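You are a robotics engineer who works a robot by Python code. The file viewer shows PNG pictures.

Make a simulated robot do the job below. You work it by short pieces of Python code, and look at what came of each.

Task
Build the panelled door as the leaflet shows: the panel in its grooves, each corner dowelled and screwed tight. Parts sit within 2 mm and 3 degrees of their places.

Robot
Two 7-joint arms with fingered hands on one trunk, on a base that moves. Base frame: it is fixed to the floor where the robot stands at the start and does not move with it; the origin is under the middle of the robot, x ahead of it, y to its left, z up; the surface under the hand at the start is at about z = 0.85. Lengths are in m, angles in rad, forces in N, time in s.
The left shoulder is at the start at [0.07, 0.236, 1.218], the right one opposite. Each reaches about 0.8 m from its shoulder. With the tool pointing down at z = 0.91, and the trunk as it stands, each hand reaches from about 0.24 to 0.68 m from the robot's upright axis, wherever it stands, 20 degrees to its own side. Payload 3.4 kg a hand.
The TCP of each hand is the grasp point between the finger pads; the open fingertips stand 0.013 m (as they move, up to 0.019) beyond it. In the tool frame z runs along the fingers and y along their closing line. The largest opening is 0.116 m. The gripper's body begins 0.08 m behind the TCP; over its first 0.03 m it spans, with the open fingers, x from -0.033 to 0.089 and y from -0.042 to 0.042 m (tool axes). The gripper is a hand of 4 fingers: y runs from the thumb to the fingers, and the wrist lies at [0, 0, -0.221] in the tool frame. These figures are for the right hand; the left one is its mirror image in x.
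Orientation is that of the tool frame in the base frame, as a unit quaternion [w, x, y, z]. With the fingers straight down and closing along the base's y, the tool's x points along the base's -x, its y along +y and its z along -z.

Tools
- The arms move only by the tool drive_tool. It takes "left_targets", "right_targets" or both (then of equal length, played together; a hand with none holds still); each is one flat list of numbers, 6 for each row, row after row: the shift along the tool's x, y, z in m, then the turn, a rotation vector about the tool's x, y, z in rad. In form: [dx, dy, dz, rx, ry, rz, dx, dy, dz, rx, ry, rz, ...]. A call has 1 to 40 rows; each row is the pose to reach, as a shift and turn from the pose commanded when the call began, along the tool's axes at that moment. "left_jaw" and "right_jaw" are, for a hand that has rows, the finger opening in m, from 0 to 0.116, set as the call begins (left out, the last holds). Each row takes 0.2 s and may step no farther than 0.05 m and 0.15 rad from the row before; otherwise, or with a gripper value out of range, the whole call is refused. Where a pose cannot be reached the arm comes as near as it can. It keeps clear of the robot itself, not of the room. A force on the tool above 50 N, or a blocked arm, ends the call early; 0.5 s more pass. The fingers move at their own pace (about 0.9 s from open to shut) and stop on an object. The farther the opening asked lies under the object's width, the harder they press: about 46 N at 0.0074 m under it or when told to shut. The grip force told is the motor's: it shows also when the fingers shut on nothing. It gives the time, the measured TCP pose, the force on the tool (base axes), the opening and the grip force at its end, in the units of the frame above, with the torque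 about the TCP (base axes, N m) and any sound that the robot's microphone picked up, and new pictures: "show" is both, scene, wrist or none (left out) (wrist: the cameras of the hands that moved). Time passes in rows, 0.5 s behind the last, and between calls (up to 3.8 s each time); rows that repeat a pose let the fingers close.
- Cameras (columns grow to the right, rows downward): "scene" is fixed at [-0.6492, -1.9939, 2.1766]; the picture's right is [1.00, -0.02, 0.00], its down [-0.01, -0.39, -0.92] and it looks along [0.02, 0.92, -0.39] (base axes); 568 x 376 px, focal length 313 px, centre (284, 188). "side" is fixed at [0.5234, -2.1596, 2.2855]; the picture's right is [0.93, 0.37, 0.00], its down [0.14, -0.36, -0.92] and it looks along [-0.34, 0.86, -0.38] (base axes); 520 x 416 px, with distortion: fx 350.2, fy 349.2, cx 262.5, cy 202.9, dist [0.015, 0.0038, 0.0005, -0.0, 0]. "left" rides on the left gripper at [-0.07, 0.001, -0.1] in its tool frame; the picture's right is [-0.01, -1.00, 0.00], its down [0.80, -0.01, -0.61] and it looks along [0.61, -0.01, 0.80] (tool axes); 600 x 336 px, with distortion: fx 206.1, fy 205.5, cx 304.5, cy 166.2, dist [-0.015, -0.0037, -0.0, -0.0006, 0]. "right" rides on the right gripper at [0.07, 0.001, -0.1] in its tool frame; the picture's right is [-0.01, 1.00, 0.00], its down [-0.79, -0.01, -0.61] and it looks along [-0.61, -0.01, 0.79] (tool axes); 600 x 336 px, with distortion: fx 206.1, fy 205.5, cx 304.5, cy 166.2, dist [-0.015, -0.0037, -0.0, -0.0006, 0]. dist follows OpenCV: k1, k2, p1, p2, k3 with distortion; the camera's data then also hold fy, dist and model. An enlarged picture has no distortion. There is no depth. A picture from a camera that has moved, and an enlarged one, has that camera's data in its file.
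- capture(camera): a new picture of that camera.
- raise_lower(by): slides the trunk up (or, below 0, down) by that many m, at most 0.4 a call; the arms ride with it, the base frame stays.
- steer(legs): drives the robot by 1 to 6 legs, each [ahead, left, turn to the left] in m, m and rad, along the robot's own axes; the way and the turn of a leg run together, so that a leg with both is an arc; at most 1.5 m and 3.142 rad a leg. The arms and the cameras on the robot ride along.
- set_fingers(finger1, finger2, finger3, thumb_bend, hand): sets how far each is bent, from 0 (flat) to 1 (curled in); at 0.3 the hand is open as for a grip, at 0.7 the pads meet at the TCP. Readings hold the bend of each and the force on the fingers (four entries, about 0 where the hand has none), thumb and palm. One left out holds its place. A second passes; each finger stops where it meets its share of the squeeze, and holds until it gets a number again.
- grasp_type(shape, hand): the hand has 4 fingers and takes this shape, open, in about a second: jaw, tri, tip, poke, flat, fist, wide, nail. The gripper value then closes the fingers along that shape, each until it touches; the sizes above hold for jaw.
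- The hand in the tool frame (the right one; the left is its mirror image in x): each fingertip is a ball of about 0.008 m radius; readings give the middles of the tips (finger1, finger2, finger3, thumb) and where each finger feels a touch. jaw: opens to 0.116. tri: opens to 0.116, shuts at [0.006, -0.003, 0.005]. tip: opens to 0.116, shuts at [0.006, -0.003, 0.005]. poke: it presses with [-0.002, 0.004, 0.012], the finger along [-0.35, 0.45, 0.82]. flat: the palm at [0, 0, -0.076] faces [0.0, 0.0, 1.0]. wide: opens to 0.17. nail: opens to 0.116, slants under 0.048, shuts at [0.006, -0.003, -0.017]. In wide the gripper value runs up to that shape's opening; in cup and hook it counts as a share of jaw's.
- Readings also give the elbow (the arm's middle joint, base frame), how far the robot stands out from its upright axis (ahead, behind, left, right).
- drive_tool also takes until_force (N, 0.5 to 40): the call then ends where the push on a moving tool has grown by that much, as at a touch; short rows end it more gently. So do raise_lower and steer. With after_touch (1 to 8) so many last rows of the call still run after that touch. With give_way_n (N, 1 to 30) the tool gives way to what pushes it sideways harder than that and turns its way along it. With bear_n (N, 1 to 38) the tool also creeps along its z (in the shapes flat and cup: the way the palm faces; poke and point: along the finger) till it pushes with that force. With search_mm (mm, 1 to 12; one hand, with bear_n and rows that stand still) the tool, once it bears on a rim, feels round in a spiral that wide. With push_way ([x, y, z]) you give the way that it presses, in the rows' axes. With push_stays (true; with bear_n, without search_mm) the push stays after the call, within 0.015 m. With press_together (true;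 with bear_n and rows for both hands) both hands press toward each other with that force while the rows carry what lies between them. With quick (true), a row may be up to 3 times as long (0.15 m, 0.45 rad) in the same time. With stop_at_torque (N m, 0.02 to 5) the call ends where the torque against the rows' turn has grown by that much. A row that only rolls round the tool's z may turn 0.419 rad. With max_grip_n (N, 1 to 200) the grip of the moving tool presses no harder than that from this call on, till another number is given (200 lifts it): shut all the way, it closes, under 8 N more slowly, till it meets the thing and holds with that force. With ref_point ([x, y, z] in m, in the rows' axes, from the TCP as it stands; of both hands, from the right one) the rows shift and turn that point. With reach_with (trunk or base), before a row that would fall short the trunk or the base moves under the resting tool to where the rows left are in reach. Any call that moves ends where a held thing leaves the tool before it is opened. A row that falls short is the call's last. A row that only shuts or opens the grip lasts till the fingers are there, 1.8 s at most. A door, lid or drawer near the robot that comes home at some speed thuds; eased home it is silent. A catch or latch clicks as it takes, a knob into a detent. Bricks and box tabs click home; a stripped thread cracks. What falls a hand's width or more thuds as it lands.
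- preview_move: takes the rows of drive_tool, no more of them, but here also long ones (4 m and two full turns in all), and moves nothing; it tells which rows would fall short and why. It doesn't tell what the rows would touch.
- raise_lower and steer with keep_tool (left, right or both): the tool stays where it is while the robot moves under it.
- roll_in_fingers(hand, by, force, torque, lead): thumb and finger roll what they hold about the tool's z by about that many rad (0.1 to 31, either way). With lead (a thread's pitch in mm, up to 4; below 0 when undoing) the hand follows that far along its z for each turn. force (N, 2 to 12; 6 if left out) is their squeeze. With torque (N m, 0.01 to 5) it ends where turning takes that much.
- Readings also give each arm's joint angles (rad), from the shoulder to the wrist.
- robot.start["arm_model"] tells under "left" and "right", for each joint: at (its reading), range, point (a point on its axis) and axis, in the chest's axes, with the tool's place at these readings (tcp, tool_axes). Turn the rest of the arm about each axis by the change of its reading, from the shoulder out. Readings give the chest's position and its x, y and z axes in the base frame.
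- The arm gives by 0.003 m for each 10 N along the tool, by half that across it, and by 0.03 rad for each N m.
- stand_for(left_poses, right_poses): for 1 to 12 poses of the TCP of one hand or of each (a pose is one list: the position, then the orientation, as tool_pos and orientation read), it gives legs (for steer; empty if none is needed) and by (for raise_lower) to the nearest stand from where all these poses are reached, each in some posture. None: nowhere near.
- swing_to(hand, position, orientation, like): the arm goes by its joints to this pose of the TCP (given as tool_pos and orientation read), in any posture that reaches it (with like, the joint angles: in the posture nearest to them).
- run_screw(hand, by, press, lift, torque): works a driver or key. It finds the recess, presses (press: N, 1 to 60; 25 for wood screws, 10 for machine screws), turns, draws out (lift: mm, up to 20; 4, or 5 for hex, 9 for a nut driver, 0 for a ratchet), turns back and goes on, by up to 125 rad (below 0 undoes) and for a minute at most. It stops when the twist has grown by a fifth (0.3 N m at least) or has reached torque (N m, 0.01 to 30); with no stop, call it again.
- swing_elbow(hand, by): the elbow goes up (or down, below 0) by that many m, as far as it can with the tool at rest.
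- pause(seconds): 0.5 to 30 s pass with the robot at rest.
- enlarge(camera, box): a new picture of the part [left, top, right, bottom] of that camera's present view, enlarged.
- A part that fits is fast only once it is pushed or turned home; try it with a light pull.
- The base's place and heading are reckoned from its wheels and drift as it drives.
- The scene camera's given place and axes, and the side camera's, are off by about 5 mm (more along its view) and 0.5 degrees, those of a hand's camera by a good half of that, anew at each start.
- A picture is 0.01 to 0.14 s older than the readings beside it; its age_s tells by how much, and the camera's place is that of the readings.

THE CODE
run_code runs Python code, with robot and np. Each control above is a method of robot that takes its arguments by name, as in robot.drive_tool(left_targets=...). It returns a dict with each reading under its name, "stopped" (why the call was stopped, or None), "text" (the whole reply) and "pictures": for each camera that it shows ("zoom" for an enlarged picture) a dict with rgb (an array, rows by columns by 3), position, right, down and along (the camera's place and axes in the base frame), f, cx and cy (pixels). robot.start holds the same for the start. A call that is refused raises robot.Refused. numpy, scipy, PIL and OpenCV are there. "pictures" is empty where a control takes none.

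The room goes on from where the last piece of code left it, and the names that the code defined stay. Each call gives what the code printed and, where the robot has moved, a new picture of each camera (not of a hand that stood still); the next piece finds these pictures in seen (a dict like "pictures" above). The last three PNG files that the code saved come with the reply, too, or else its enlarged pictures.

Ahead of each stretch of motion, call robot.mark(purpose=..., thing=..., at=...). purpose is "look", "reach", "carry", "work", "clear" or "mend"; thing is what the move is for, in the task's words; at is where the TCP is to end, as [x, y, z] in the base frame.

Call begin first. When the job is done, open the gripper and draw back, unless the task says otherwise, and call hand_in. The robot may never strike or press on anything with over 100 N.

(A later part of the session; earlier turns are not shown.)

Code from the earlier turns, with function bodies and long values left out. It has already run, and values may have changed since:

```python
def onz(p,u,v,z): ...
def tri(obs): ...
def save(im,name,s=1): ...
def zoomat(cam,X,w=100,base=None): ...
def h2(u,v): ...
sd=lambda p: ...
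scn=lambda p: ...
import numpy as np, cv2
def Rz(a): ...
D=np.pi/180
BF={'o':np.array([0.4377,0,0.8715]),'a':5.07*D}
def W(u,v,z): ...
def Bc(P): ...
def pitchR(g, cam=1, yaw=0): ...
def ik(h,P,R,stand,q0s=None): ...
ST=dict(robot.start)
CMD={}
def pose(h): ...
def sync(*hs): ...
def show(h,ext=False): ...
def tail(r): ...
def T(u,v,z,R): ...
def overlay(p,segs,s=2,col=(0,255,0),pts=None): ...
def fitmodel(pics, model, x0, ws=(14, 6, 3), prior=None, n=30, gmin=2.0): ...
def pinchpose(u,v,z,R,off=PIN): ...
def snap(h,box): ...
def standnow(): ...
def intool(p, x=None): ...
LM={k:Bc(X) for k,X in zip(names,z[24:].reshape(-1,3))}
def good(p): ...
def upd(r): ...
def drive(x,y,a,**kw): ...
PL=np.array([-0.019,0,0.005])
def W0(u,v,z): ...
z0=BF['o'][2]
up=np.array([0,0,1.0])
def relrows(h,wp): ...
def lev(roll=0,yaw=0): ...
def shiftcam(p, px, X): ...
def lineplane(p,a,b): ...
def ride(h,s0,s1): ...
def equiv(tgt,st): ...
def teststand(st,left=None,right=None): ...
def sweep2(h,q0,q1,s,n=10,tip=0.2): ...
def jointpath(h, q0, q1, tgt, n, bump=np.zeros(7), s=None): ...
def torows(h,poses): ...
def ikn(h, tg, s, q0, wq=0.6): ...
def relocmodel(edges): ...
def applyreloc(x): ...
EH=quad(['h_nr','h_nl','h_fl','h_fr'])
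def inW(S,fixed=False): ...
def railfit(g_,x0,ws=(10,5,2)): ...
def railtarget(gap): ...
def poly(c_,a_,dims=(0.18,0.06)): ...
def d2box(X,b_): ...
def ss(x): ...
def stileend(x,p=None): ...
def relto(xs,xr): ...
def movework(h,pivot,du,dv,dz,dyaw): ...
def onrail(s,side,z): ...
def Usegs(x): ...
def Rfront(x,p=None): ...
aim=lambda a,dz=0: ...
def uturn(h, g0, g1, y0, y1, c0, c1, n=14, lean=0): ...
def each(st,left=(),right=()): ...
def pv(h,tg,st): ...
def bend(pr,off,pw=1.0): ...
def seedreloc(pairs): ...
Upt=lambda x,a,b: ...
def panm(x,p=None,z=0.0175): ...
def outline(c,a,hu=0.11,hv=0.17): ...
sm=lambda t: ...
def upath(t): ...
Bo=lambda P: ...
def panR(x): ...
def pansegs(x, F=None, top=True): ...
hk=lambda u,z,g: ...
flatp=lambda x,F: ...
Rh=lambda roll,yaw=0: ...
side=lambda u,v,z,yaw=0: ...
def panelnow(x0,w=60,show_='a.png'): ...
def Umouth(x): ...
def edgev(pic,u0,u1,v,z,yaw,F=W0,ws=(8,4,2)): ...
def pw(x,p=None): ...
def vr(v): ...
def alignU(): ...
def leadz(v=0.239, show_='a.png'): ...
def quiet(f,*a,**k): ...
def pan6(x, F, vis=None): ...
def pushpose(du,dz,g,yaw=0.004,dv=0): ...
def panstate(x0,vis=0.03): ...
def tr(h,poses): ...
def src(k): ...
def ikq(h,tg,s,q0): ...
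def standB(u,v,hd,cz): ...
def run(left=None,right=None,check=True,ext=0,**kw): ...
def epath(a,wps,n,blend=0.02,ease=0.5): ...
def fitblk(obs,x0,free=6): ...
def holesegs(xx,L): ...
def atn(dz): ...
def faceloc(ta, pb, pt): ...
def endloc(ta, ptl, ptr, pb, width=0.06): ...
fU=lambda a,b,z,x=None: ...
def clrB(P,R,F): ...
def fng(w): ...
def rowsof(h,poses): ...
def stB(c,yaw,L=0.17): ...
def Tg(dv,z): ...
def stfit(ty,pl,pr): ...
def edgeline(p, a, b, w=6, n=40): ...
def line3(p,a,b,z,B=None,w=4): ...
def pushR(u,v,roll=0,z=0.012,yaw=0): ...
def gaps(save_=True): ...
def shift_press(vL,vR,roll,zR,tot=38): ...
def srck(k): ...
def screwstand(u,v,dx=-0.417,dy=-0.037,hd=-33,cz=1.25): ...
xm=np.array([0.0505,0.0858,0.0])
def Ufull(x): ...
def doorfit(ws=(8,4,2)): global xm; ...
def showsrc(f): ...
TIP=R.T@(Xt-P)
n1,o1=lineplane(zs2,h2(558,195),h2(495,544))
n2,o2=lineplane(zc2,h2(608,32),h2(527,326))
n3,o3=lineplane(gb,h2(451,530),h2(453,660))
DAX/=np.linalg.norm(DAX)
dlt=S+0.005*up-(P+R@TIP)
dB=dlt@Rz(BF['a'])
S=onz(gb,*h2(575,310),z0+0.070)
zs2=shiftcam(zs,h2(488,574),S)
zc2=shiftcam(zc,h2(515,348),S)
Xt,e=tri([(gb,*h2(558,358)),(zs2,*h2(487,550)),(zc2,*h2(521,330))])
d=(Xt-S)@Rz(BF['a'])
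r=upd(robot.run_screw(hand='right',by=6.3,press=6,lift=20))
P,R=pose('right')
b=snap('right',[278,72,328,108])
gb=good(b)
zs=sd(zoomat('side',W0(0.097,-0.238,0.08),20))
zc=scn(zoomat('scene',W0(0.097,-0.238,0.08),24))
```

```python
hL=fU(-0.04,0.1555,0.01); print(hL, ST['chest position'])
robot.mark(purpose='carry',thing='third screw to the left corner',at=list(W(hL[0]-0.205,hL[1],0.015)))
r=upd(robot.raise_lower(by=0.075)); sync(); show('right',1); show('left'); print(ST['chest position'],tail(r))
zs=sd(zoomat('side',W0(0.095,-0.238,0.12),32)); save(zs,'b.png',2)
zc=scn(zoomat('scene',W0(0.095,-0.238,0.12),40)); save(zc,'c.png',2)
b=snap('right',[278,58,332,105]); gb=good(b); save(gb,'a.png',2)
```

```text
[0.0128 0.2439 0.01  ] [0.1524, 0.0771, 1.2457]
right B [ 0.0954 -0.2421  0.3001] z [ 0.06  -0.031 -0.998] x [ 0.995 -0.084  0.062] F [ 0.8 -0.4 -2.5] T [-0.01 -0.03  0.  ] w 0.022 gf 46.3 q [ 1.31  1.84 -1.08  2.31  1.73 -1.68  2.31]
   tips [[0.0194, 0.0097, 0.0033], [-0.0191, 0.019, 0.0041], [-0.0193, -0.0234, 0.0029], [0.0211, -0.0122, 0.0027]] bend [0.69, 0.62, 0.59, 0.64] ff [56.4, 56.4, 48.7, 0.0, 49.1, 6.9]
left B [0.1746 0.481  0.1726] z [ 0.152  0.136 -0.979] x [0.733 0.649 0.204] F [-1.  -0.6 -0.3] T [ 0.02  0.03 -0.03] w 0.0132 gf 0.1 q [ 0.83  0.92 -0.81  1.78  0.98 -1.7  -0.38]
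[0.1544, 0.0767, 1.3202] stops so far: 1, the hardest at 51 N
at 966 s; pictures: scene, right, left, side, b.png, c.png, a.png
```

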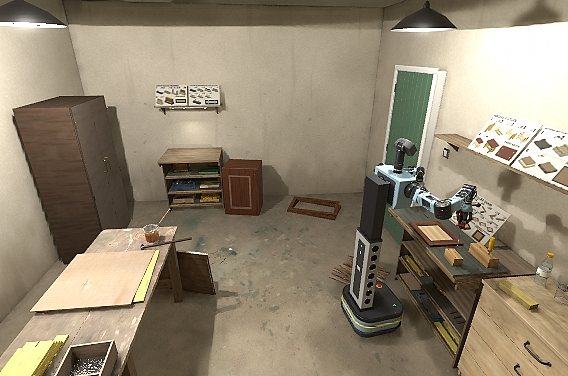

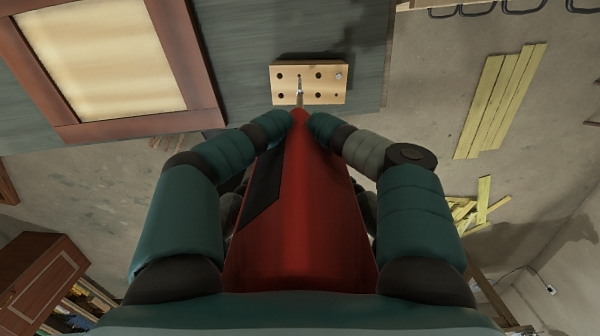

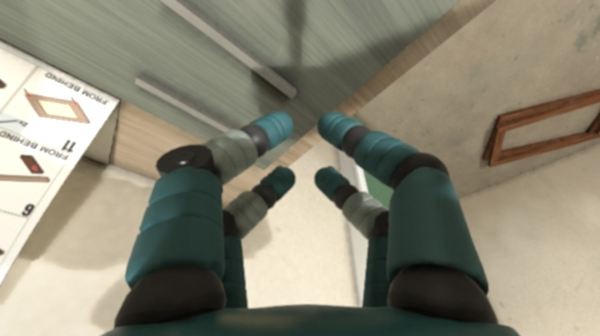

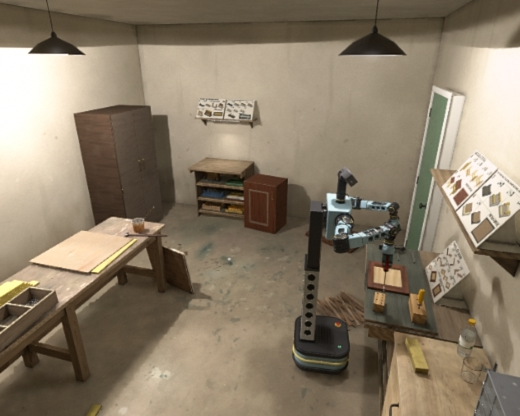

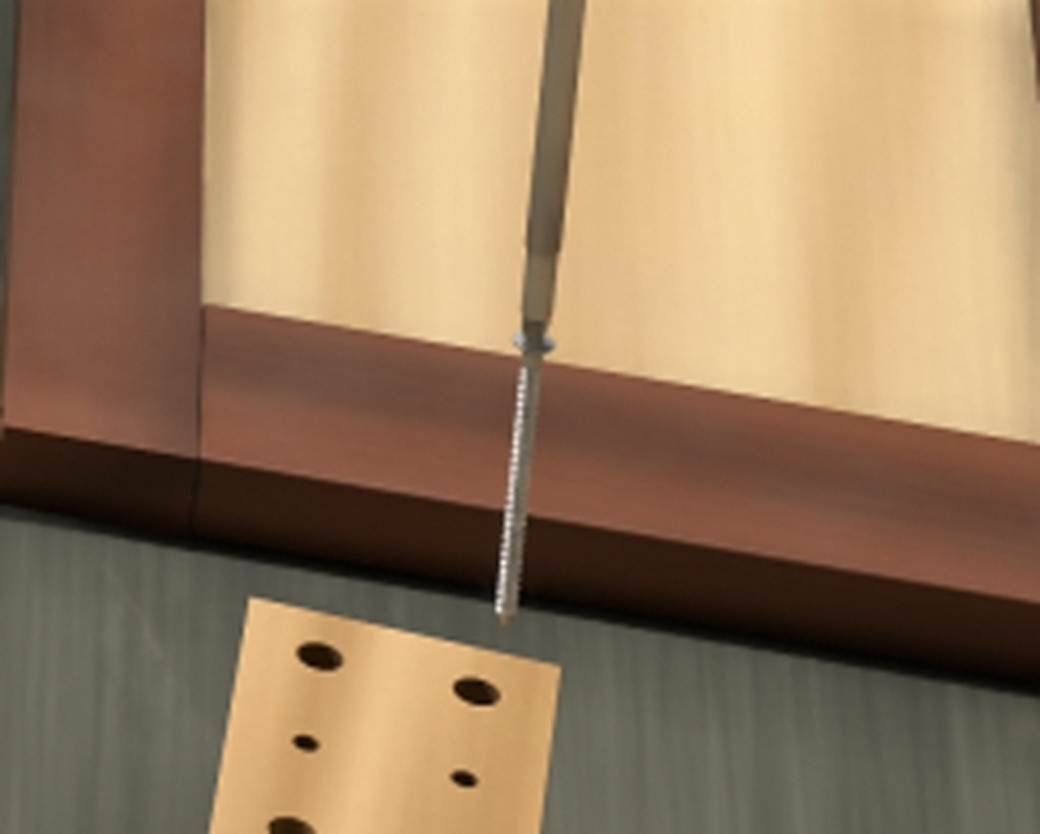

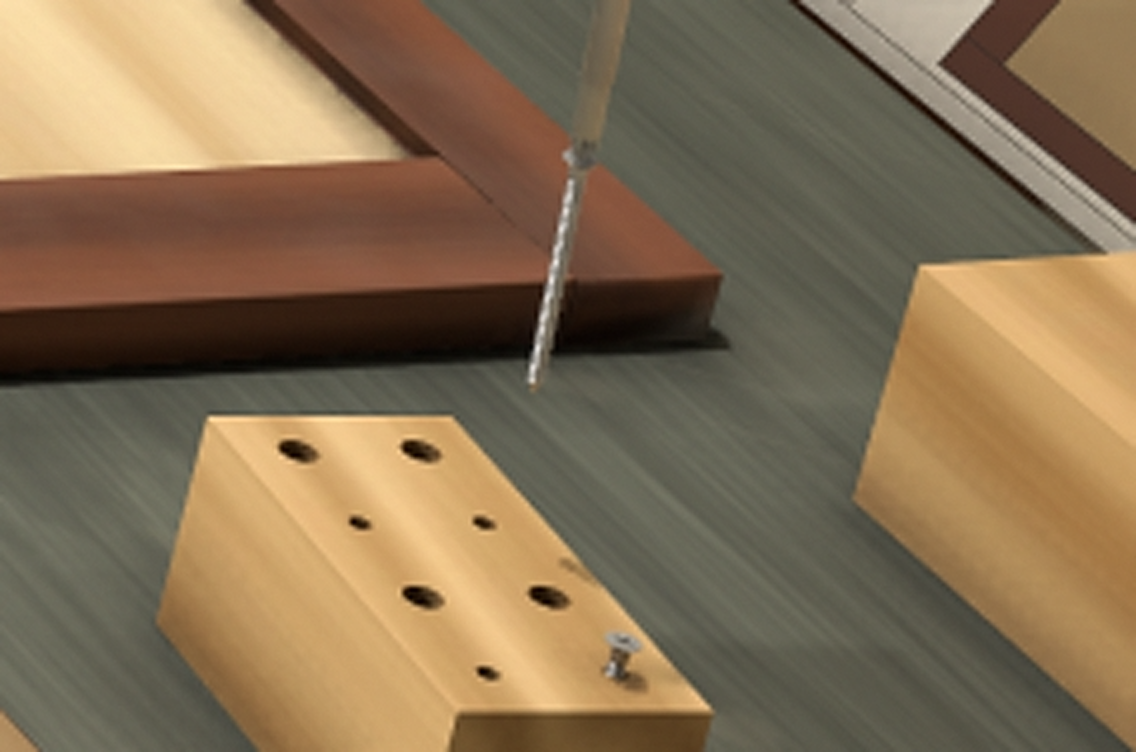

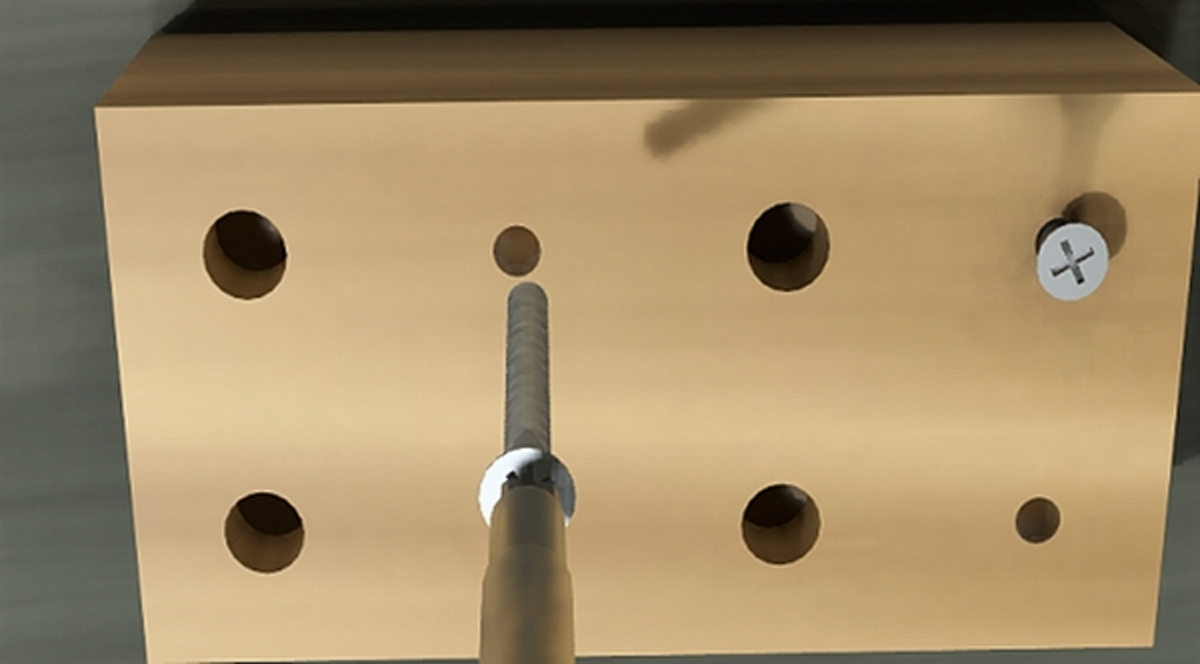

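```python
Hh=onz(gb,*h2(517,251),z0+0.0609); print('hole',Bc(Hh))
zs2=shiftcam(zs,h2(464,778),Hh); zc2=shiftcam(zc,h2(484,522),Hh); P,R=pose('right')
Xh,e=tri([(gb,*h2(527,495)),(zs2,*h2(534,341)),(zc2,*h2(581,154))]); print('head',Bc(Xh),np.round(e,4),R.T@(Xh-P))
Xp,e=tri([(gb,*h2(528,292)),(zs2,*h2(504,623)),(zc2,*h2(533,390))]); print('point',Bc(Xp),np.round(e,4),R.T@(Xp-P),np.linalg.norm(Xp-Xh))
SHEAD=R.T@(Xh-P); SPT=R.T@(Xp-P)
S4=onz(gb,*h2(1073,262),z0+0.070); print('last screw',Bc(S4))
SS3=screwstand(hL[0],hL[1]); print('stand',np.round(SS3,3))
s0=standnow(); sh=(SS3[0],SS3[1],SS3[2],s0[3])
for t in np.linspace(0,1,7):
    s=tuple(np.array(s0)*(1-t)+np.array(sh)*t); a=ride('right',s0,s); l=ride('left',s0,s); print(round(t,2),'screw pt',Bc(a[0]+a[1]@SPT).round(3),'left',Bc(l[0]).round(3))
yw=xm[2]
for u in (-0.215,-0.195,-0.125):
    print(u,ik('right',*T(hL[0]+u,hL[1],0.018,lev(0,yw)),SS3,[np.array([-0.3,0.42,-1.48,1.8,1.12,0.83,0.27])])[0][:3])
for ln in (8,10,12,14,18):
    print(ln,ik('left',*pinchpose(hL[0]+0.27,hL[1]-0.007,0.009,pitchR(ln*D,1,yw),PL),SS3,[np.array(ST['left_joint angles'])])[0][:3])
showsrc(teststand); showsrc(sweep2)
```

```text
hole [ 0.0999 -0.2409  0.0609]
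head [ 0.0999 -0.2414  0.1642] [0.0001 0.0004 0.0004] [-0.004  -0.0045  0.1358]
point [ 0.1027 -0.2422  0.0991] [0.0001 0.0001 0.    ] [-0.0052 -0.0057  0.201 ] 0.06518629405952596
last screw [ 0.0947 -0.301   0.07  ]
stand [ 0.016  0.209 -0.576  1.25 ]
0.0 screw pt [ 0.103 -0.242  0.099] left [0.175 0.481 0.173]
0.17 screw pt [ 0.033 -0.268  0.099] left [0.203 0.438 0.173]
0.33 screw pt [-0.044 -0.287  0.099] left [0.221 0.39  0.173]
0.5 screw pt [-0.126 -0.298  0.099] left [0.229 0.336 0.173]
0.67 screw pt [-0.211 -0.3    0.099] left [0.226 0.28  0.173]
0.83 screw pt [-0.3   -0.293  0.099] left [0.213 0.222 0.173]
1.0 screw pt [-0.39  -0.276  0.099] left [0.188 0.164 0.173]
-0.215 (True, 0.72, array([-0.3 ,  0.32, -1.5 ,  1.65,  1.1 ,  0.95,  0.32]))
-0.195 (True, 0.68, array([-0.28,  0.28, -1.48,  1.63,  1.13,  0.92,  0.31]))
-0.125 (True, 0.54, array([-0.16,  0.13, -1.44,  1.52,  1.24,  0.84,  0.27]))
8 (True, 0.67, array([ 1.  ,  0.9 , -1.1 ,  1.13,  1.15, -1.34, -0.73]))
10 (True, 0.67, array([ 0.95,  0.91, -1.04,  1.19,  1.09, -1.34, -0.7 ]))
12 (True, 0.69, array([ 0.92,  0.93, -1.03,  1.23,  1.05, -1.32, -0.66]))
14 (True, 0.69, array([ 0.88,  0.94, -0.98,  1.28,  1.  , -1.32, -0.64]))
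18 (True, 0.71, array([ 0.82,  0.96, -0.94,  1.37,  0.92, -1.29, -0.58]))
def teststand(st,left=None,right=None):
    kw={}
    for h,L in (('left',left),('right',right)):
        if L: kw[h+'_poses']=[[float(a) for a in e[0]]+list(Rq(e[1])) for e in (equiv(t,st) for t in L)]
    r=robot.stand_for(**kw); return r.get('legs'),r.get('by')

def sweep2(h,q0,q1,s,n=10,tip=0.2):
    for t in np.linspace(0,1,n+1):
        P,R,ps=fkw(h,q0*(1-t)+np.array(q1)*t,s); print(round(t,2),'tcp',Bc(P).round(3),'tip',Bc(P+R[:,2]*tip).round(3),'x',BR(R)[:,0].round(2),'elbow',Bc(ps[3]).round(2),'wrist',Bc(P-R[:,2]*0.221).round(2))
at 966 s; pictures: none, as the robot has not moved
```

```python
sync()
for st in [SS3,screwstand(hL[0],hL[1],dx=-0.40),screwstand(hL[0],hL[1],dx=-0.41,hd=-36)]:
    print(np.round(st,3))
    for ln in (10,14,18):
        L=[pinchpose(hL[0]+0.285,hL[1]-0.007,0.04,pitchR(ln*D,1,yw),PL),pinchpose(hL[0]+0.27,hL[1]-0.007,0.006,pitchR(ln*D,1,yw),PL)]
        print(' L',ln,teststand(st,left=L),robot.preview_move(left_targets=rowsof('left',[equiv(t,st) for t in L]))['text'].split('\n')[0][:150])
    print(' R',teststand(st,right=[T(hL[0]+u,hL[1],0.018,lev(0,yw)) for u in (-0.225,-0.195,-0.125)]))
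```

```text
[ 0.016  0.209 -0.576  1.25 ]
 L 10 ([[0.075, 0.0, 0.0]], 0.0) every row is in reach
 L 14 ([[0.075, 0.0, 0.0]], 0.0) every row is in reach
 L 18 ([[0.075, 0.0, 0.0]], 0.0) every row is in reach
 R ([[-0.075, 0.0, 0.0]], 0.0)
[ 0.033  0.209 -0.576  1.25 ]
 L 10 ([[0.075, 0.0, 0.0]], 0.0) every row is in reach
 L 14 ([[0.075, 0.0, 0.0]], 0.0) every row is in reach
 L 18 ([], 0.0) every row is in reach
 R ([[-0.075, 0.0, 0.0]], 0.0)
[ 0.023  0.209 -0.628  1.25 ]
 L 10 ([[0.075, 0.0, 0.0]], 0.0) every row is in reach
 L 14 ([[0.0, 0.075, 0.0]], 0.0) every row is in reach
 L 18 ([], 0.0) every row is in reach
 R ([[-0.075, 0.0, 0.0]], 0.0)
at 966 s; pictures: scene, side
```

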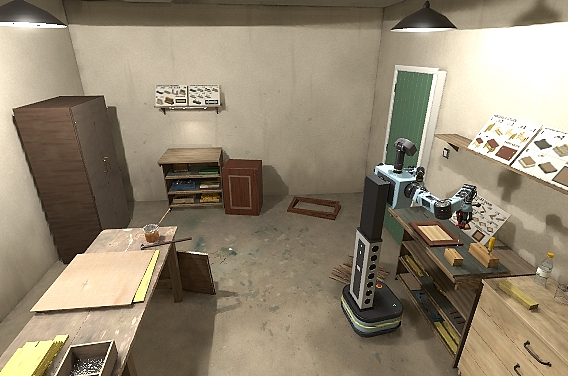

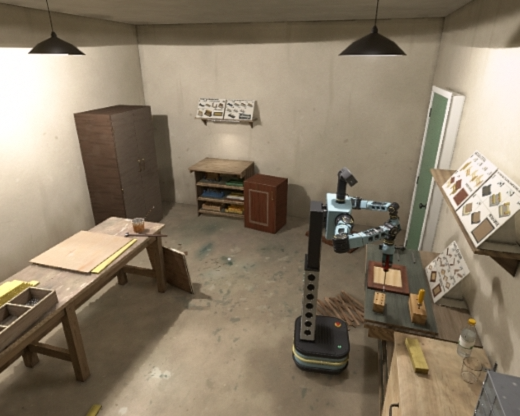

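```python
s0=standnow(); dz=s0[3]-1.25; print(dz)
jR=np.array(ST['right_joint angles'])
def chainR(st,N=28,bump=[0,0,0,0.15,0,0.4,0],du=-0.22):
    sh=(st[0],st[1],st[2],s0[3])
    tgR=equiv(T(hL[0]+du,hL[1],0.035+dz,lev(0,yw)),sh); q1=ik('right',*tgR,s0,[np.array([-0.3,0.42,-1.48,1.8,1.12,0.83,0.27])])[0][2]
    pr=jointpath('right',jR,q1,tgR,N,bump=np.array(bump)); torows('right',pr)
    ch=[equiv(T(hL[0]+u,hL[1],0.018,lev(0,yw)),st) for u in (-0.212,-0.205,-0.17,-0.125)]
    print(np.round(st,3),q1,robot.preview_move(right_targets=rowsof('right',pr+ch))['text'].split('\n')[0][:250])
    back=lambda P: np.array([sh[0],sh[1],sh[3]])+Rz(sh[2]-s0[2])@(P-np.array([s0[0],s0[1],s0[3]]))
    print(np.array([Bc(back(P+R@SPT)).round(2) for P,R in pr[1::3]]).tolist())
for st in [SS3,screwstand(hL[0],hL[1],dx=-0.425),screwstand(hL[0],hL[1],dx=-0.41),screwstand(hL[0],hL[1],hd=-31),screwstand(hL[0],hL[1],hd=-36)]: chainR(st)
```

```text
0.07020000000000004
right max step 0.036 0.136
[ 0.016  0.209 -0.576  1.25 ] [-0.31  0.35 -1.52  1.72  1.13  0.95  0.25] right hand would fall short: row 28 (row 28: the arm would meet the robot's body; short by 0.006 m and 0.017 rad; another posture of the arm reaches the last pose; with reach_with the robot looks for a place from which the rows are in reach)
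[[-0.32, -0.26, 0.08], [-0.19, -0.21, 0.05], [-0.07, -0.11, 0.05], [0.01, -0.01, 0.07], [0.06, 0.07, 0.1], [0.07, 0.12, 0.12], [0.06, 0.15, 0.12], [0.03, 0.19, 0.11], [0.01, 0.23, 0.1]]
right max step 0.036 0.137
[ 0.008  0.209 -0.576  1.25 ] [-0.3   0.34 -1.51  1.72  1.14  0.93  0.25] right hand would fall short: row 28 (row 28: the arm would meet the robot's body; short by 0.007 m and 0.017 rad; another posture of the arm reaches the last pose; with reach_with the robot looks for a place from which the rows are in reach)
[[-0.33, -0.26, 0.08], [-0.2, -0.21, 0.05], [-0.08, -0.11, 0.05], [0.01, -0.01, 0.07], [0.05, 0.07, 0.1], [0.06, 0.12, 0.12], [0.05, 0.15, 0.12], [0.03, 0.19, 0.11], [0.01, 0.23, 0.1]]
right max step 0.035 0.136
[ 0.023  0.209 -0.576  1.25 ] [-0.32  0.36 -1.53  1.72  1.11  0.96  0.26] right hand would fall short: row 28, 29 (row 28: the arm would meet the robot's body; short by 0.014 m and 0.017 rad; another posture of the arm reaches the last pose; with reach_with the robot looks for a place from which the rows are in reach)
[[-0.31, -0.26, 0.08], [-0.19, -0.21, 0.05], [-0.07, -0.12, 0.04], [0.02, -0.01, 0.06], [0.06, 0.07, 0.1], [0.07, 0.11, 0.12], [0.06, 0.15, 0.12], [0.03, 0.19, 0.11], [0.01, 0.23, 0.1]]
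right max step 0.036 0.137
[ 0.016  0.209 -0.541  1.25 ] [-0.31  0.35 -1.52  1.72  1.13  0.98  0.25] right hand would fall short: row 28 (row 28: the arm would meet the robot's body; short by 0.013 m and 0.017 rad; another posture of the arm reaches the last pose; with reach_with the robot looks for a place from which the rows are in reach)
[[-0.3, -0.26, 0.08], [-0.18, -0.2, 0.05], [-0.06, -0.1, 0.05], [0.02, 0.0, 0.07], [0.07, 0.08, 0.1], [0.08, 0.13, 0.12], [0.06, 0.16, 0.12], [0.03, 0.19, 0.11], [0.01, 0.23, 0.1]]
right max step 0.035 0.136
[ 0.016  0.209 -0.628  1.25 ] [-0.3   0.35 -1.52  1.72  1.11  0.9   0.26] right hand would fall short: row 28 (row 28: the arm would meet the robot's body; short by 0.007 m and 0.017 rad; another posture of the arm reaches the last pose; with reach_with the robot looks for a place from which the rows are in reach)
[[-0.35, -0.27, 0.08], [-0.22, -0.22, 0.05], [-0.1, -0.13, 0.04], [-0.01, -0.03, 0.06], [0.04, 0.05, 0.09], [0.06, 0.1, 0.11], [0.05, 0.14, 0.11], [0.03, 0.18, 0.11], [0.0, 0.22, 0.1]]
at 966 s; pictures: scene, side
```

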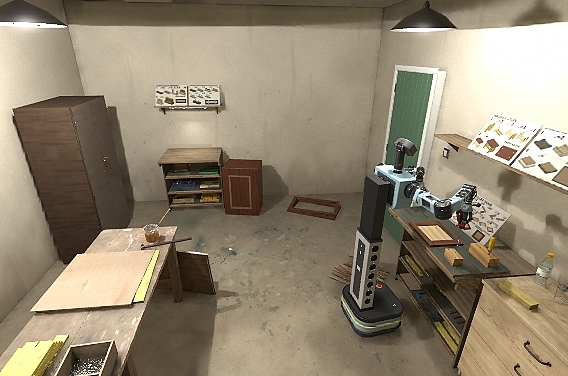

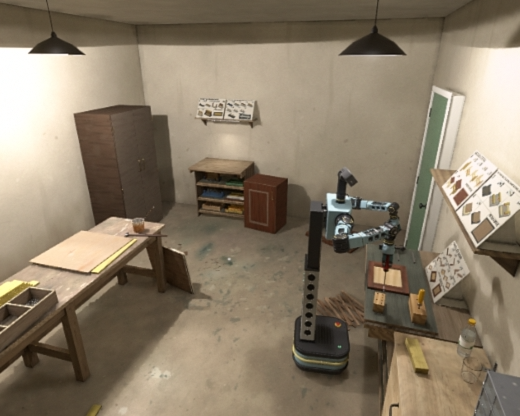

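```python
SS3=screwstand(hL[0],hL[1],dx=-0.421,hd=-32.5)
robot.mark(purpose='carry',thing='third screw to the left corner',at=list(W(hL[0]-0.205,hL[1],0.015)))
r=drive(*SS3[:3]); show('right',1); show('left'); print(ST['chest position'])
b=snap('right',[278,58,332,105]); save(overlay(intool(b),[],2,pts=[SHEAD,SPT]),'c.png')
doorfit()
gl=good(snap('left',[0,0,600,336])); save(overlay(gl,inW(Ufull(xm))+inW(EH),2),'b.png')
```

```text
base [0.0181, 0.2107, -0.612] stopped None stops so far: 1, the hardest at 51 N
right B [-0.4175 -0.2648  0.2997] z [ 0.015 -0.063 -0.998] x [ 0.586 -0.808  0.06 ] F [-0.5 -0.3 -3.4] T [-0.02  0.    0.02] w 0.022 gf 45.4 q [ 1.31  1.84 -1.08  2.31  1.73 -1.68  2.31]
   tips [[0.0194, 0.0097, 0.0033], [-0.0191, 0.019, 0.0041], [-0.0193, -0.0234, 0.0029], [0.0211, -0.0122, 0.0027]] bend [0.69, 0.62, 0.59, 0.64] ff [55.0, 56.7, 46.7, 0.0, 49.3, 6.6]
left B [0.1796 0.1468 0.1727] z [ 0.203 -0.026 -0.979] x [ 0.97  -0.132  0.205] F [-0.2  0.1  0.2] T [0.01 0.02 0.  ] w 0.0132 gf 0.0 q [ 0.83  0.92 -0.81  1.78  0.98 -1.7  -0.38]
[0.0171, 0.2091, 1.3211]
mouth [ 0.0519  0.0888 -0.0095]
at 969 s; pictures: scene, right, left, side, c.png, a.png, b.png
```

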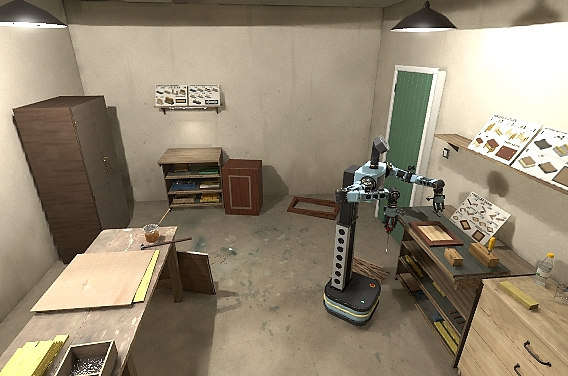

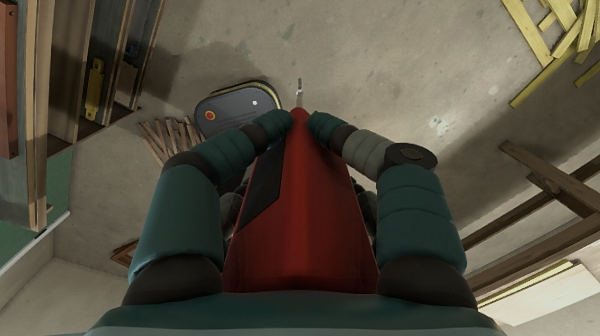

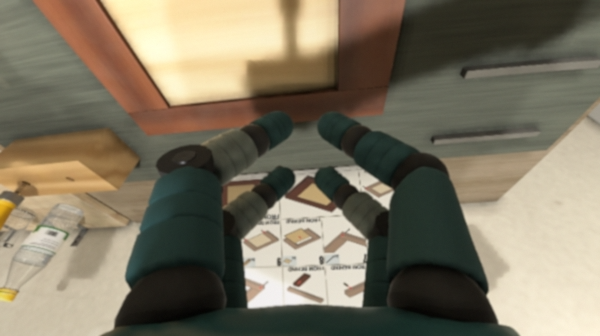

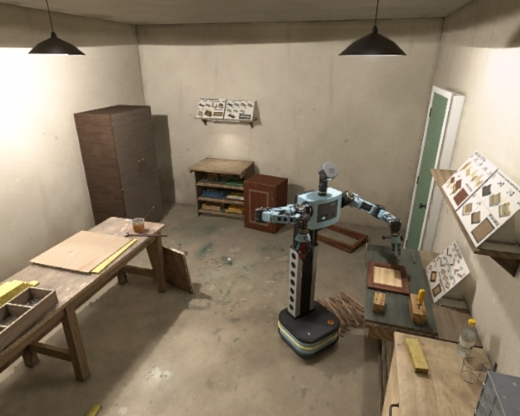

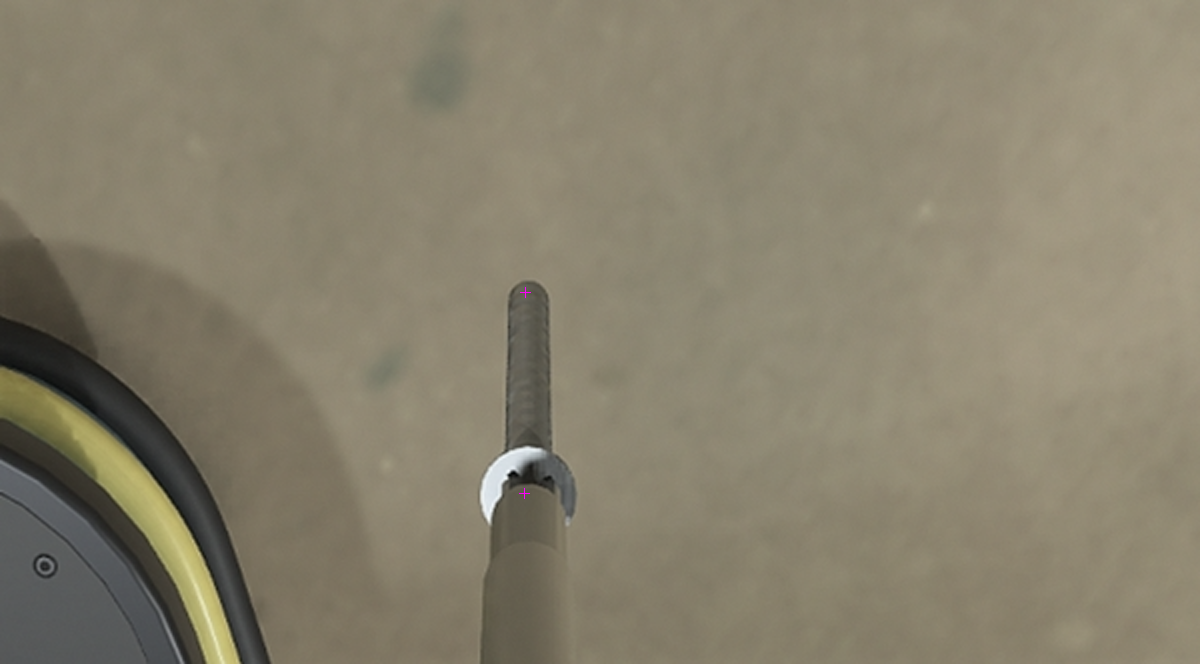

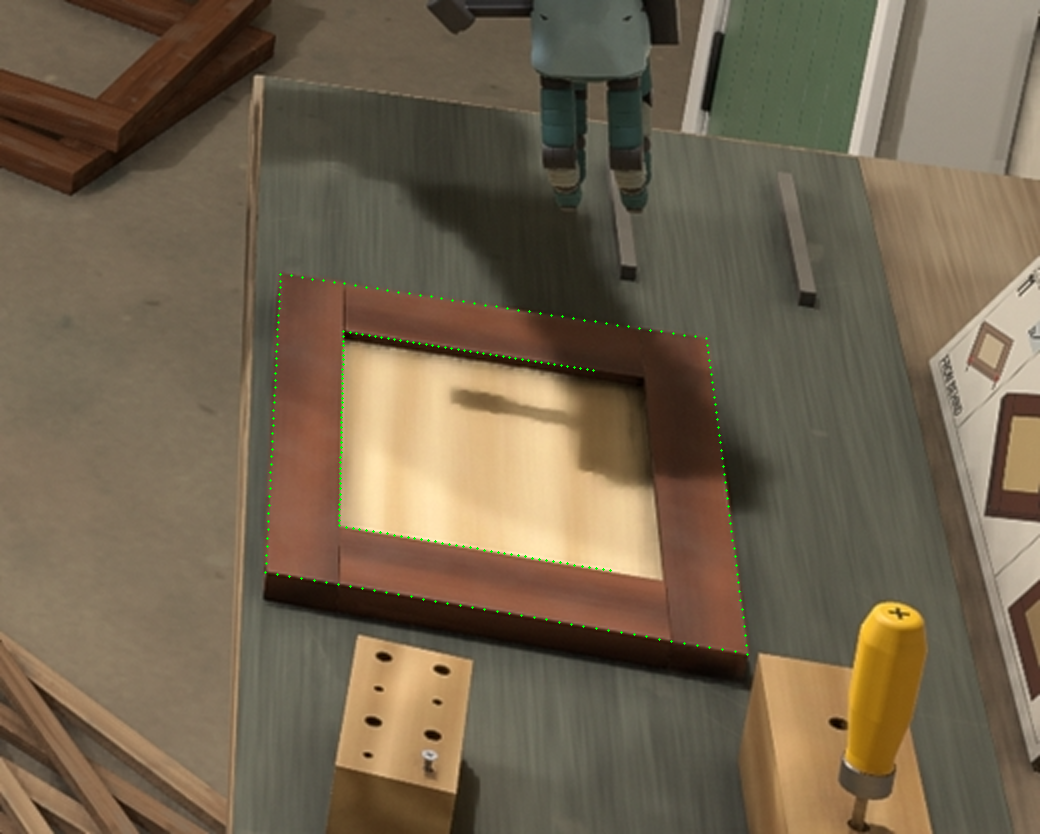

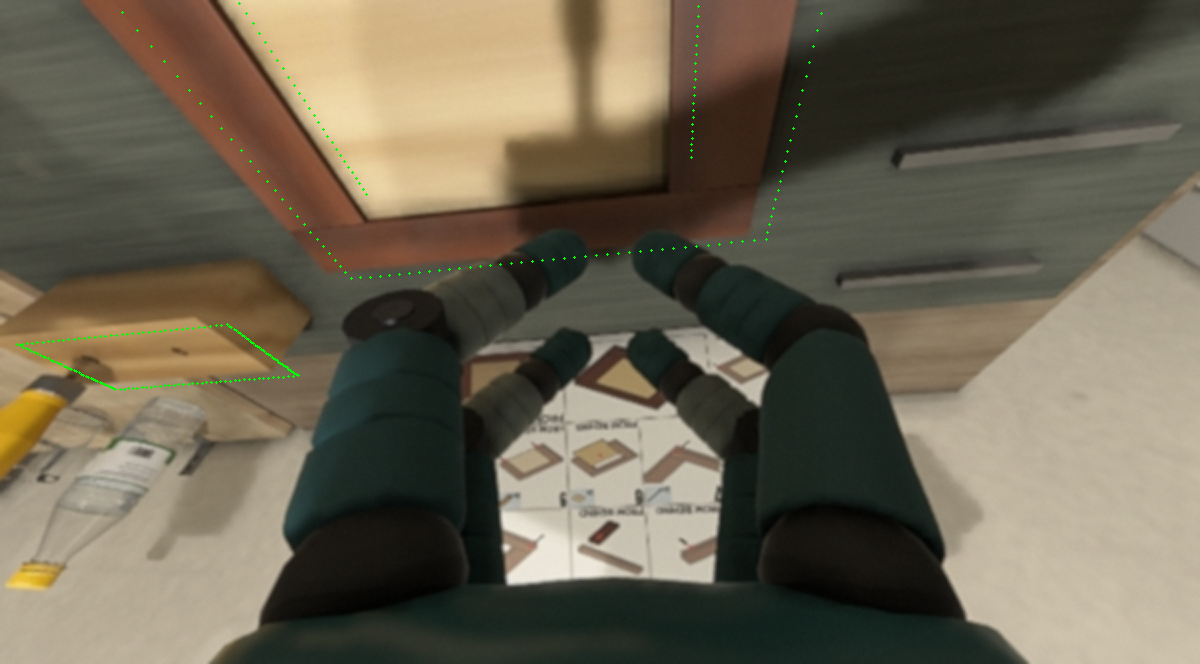

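```python
E=list(Ufull(xm))+list(EH)
x=seedreloc([(fU(0.22,-0.17,0.02),onz(gl,*h2(326,270),z0+0.02)),(fU(0.22,0.17,0.02),onz(gl,*h2(750,228),z0+0.02)),(LM['h_nl'],onz(gl,*h2(195,319),z0+0.07))])
gl2=good(snap('left',[40,0,420,200]))
x=fitmodel([gl2],relocmodel(E),x,ws=(6,3,2))
save(overlay(gl2,relocmodel(E)(x),2),'a.png')
gr2=good(snap('right',[0,0,200,200])); save(overlay(gr2,relocmodel(E)(x),2),'b.png')
```

```text
seed [-0.009  -0.0158  0.0063] 0.003
fit [-0.0097 -0.0153 -0.0107] n 125 inl 118 med 0.39
at 969 s; pictures: a.png, b.png
```

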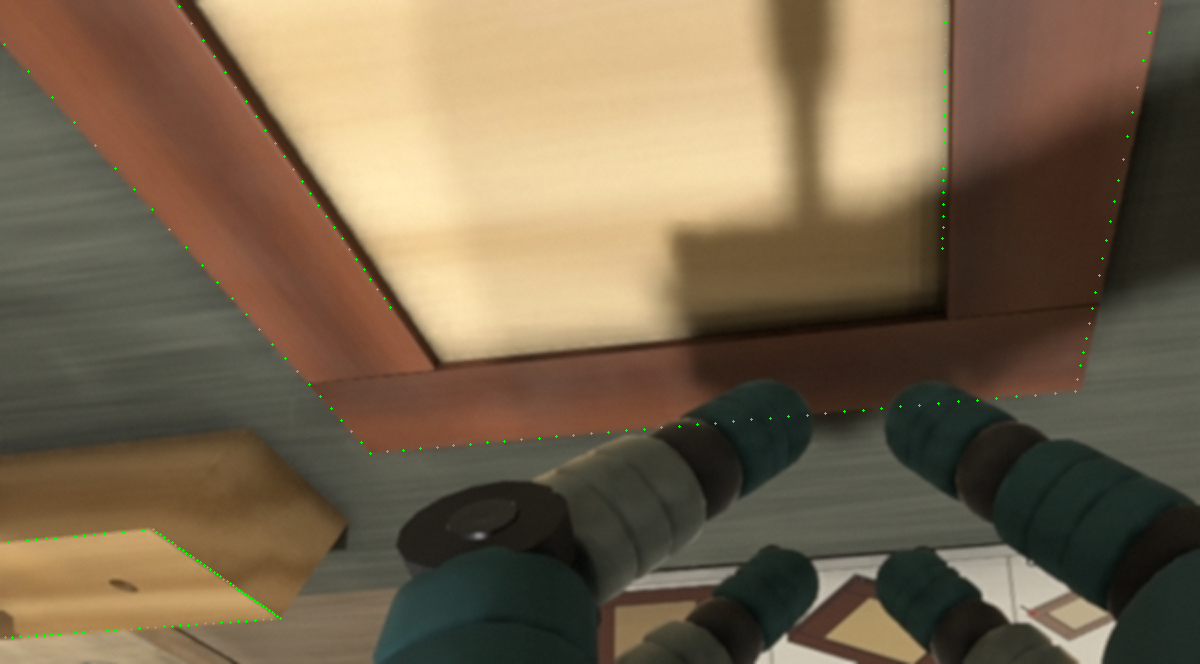

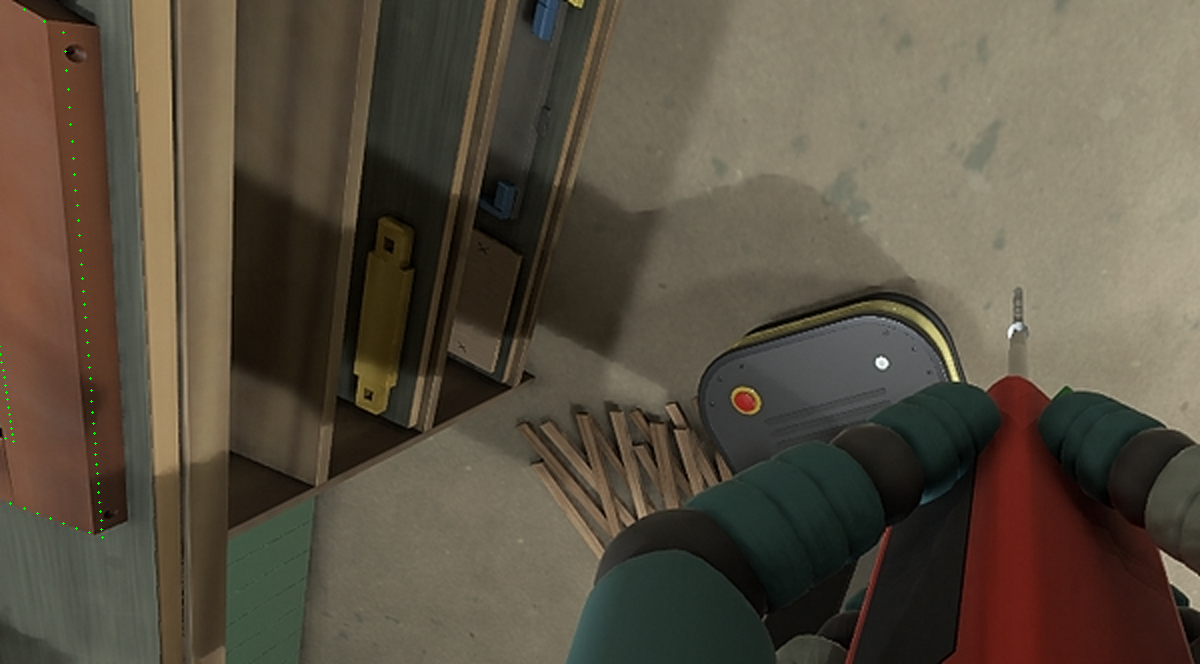

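```python
applyreloc(x); sync(); show('right'); show('left')
hL=fU(-0.04,0.1555,0.01); yw=xm[2]; s0=standnow(); dz=s0[3]-1.25; print(hL,s0,Bc([s0[0],s0[1],0]))
jR=np.array(ST['right_joint angles'])
def chainR(N=28,bump=[0,0,0,0.15,0,0.4,0],du=-0.21,z=0.035,cz=1.25,qs=[-0.3,0.42,-1.48,1.8,1.12,0.83,0.27],dv=0,verbose=True):
    st=(s0[0],s0[1],s0[2],cz); dz=s0[3]-cz
    tgR=T(hL[0]+du,hL[1]+dv,z+dz,lev(0,yw)); q1=ikn('right',tgR,s0,qs)
    pr=jointpath('right',jR,q1,tgR,N,bump=np.array(bump)); torows('right',pr)
    ch=[equiv(T(hL[0]+u,hL[1]-0.005,0.018,lev(0,yw)),st) for u in (-0.208,-0.205,-0.17,-0.125)]
    print(robot.preview_move(right_targets=rowsof('right',pr+ch))['text'].split('\n')[0][:150])
    if verbose: print(np.array([Bc(P+R@SPT).round(2) for P,R in pr[1::3]]).tolist())
    return pr
for kw in [dict(),dict(du=-0.2,z=0.04),dict(du=-0.205,z=0.03,dv=-0.005),dict(du=-0.205,z=0.03,dv=-0.005,cz=1.27),dict(du=-0.205,z=0.03,dv=-0.005,cz=1.23)]:
    print(kw); pr=chainR(**kw)
```

```text
BF [ 0.4335 -0.0123  0.8715] 4.1186739584557746
right B [-0.4073 -0.256   0.2997] z [ 0.015 -0.063 -0.998] x [ 0.595 -0.801  0.06 ] F [-0.5 -0.3 -3.4] T [-0.02  0.    0.02] w 0.022 gf 45.4 q [ 1.31  1.84 -1.08  2.31  1.73 -1.68  2.31]
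left B [0.1854 0.162  0.1727] z [ 0.204 -0.024 -0.979] x [ 0.971 -0.121  0.205] F [-0.2  0.1  0.2] T [0.01 0.02 0.  ] w 0.0132 gf 0.0 q [ 0.83  0.92 -0.81  1.78  0.98 -1.7  -0.38]
[0.0133 0.2447 0.01  ] (0.0181, 0.2107, -0.612, 1.3211) [-0.3983  0.2522 -0.8715]
{}
right ik [-0.32  0.37 -1.48  1.75  1.1   0.89  0.28] err 0.0
right max step 0.035 0.136
every row is in reach
[[-0.33, -0.25, 0.08], [-0.21, -0.2, 0.05], [-0.08, -0.11, 0.04], [0.01, -0.01, 0.07], [0.05, 0.07, 0.1], [0.07, 0.12, 0.12], [0.06, 0.15, 0.12], [0.04, 0.19, 0.11], [0.02, 0.23, 0.1]]
{'du': -0.2, 'z': 0.04}
right ik [-0.32  0.35 -1.47  1.76  1.12  0.87  0.25] err 0.0
right max step 0.036 0.137
every row is in reach
[[-0.33, -0.25, 0.08], [-0.21, -0.2, 0.05], [-0.08, -0.11, 0.05], [0.01, -0.0, 0.07], [0.05, 0.08, 0.1], [0.07, 0.12, 0.13], [0.06, 0.16, 0.13], [0.04, 0.19, 0.12], [0.02, 0.23, 0.11]]
{'du': -0.205, 'z': 0.03, 'dv': -0.005}
right ik [-0.31  0.37 -1.47  1.73  1.11  0.89  0.29] err 0.0
right max step 0.035 0.135
every row is in reach
[[-0.33, -0.25, 0.08], [-0.21, -0.2, 0.05], [-0.08, -0.11, 0.05], [0.01, -0.01, 0.07], [0.06, 0.06, 0.1], [0.07, 0.11, 0.12], [0.06, 0.15, 0.12], [0.04, 0.18, 0.11], [0.02, 0.22, 0.1]]
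{'du': -0.205, 'z': 0.03, 'dv': -0.005, 'cz': 1.27}
right ik [-0.28  0.35 -1.48  1.65  1.09  0.92  0.36] err 0.0
right max step 0.035 0.133
every row is in reach
[[-0.33, -0.25, 0.08], [-0.2, -0.21, 0.05], [-0.08, -0.12, 0.05], [0.02, -0.03, 0.07], [0.07, 0.04, 0.09], [0.08, 0.09, 0.11], [0.07, 0.13, 0.1], [0.05, 0.18, 0.09], [0.02, 0.22, 0.08]]
{'du': -0.205, 'z': 0.03, 'dv': -0.005, 'cz': 1.23}
right ik [-0.33  0.39 -1.46  1.81  1.13  0.86  0.22] err 0.0
right max step 0.036 0.138
every row is in reach
[[-0.33, -0.25, 0.08], [-0.21, -0.2, 0.05], [-0.09, -0.1, 0.04], [-0.0, 0.01, 0.07], [0.05, 0.09, 0.11], [0.06, 0.13, 0.14], [0.06, 0.16, 0.14], [0.04, 0.19, 0.13], [0.02, 0.22, 0.12]]
at 969 s; pictures: scene, side
```

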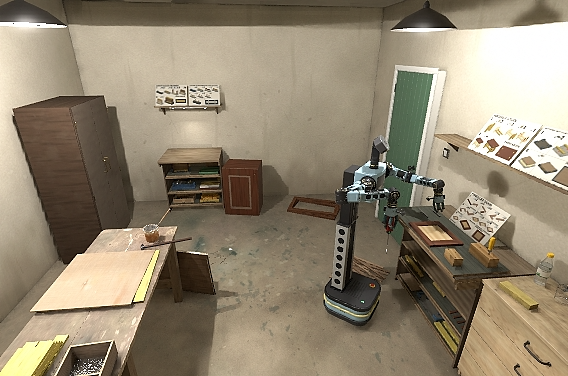

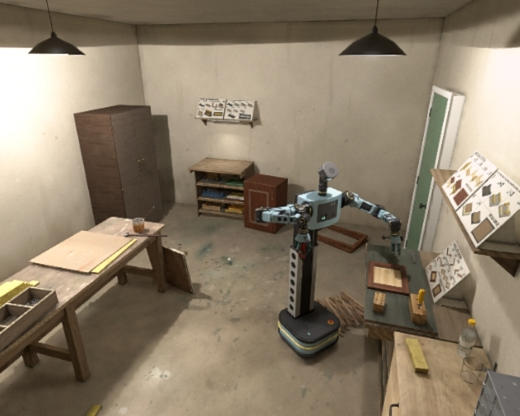

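```python
print(ST['left_fingertips'])
pr=chainR(N=28,du=-0.211,z=0.035,dv=-0.005,verbose=False)
tgL=pinchpose(*fU(0.22+0.024,0.1555-0.007,0)[:2],0.04+dz,pitchR(12*D,1,yw),PL)
pl=epath(CMD['left'],[tgL],16)
robot.mark(purpose='carry',thing='third screw to the left corner',at=list(W(hL[0]-0.205,hL[1]-0.005,0.018)))
r=run(left=pl,right=pr,ext=1); print(ST['chest position'])
b=snap('right',[278,58,332,105]); save(overlay(intool(b),[],2,pts=[SHEAD,SPT]),'a.png')
full=snap('right',[0,0,600,336]); gf_=good(full); save(overlay(gf_,inW(Ufull(xm))+inW(EH),2),'b.png')
gl=good(snap('left',[0,0,600,336])); save(overlay(gl,inW(Ufull(xm))+inW(EH),2),'c.png')
```

```text
[[-0.0194, 0.0139, 0.0043], [0.0188, 0.014, 0.005], [0.0191, -0.0146, 0.0055], [-0.0189, -0.0135, 0.0042]]
right ik [-0.32  0.39 -1.48  1.76  1.11  0.89  0.28] err 0.0
right max step 0.035 0.136
every row is in reach
left B [0.3142 0.2387 0.1193] z [ 0.207 -0.006 -0.978] x [ 0.978 -0.009  0.207] F [-0.2  0.   0.4] T [-0.   -0.02 -0.01] w 0.0132 gf 0.0 q [ 0.85  0.9  -0.78  1.25  0.96 -1.45 -0.72]
   tips [[-0.0194, 0.0139, 0.0043], [0.0188, 0.014, 0.005], [0.0191, -0.0146, 0.0055], [-0.0189, -0.0135, 0.0042]] bend [0.66, 0.66, 0.66, 0.65] ff [0.1, 0.0, 0.0, 0.1, 0.0, 0.0]
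   err mm [-0.6  3.9 -0.6] rot [-0.004  0.001 -0.   ]
right B [-0.1993  0.2381  0.1051] z [ 1.    -0.007  0.001] x [-0.001  0.     1.   ] F [ 0.4  0.8 -2.9] T [-0.01 -0.03  0.04] w 0.022 gf 46.0 q [-0.51  0.35 -1.26  1.76  0.84  0.74  0.43]
   tips [[0.0193, 0.0087, 0.0029], [-0.0191, 0.019, 0.0041], [-0.0195, -0.0233, 0.0027], [0.0211, -0.0107, 0.0025]] bend [0.7, 0.63, 0.6, 0.65] ff [54.1, 58.9, 53.4, 0.1, 55.3, 3.0]
   err mm [-1.7 -1.6 -1. ] rot [-0.    -0.001  0.003]
t 975.7 stopped: None | stops so far: 1, the hardest at 51 N
[0.0165, 0.2128, 1.3199]
at 976 s; pictures: scene, right, left, side, a.png, b.png, c.png
```

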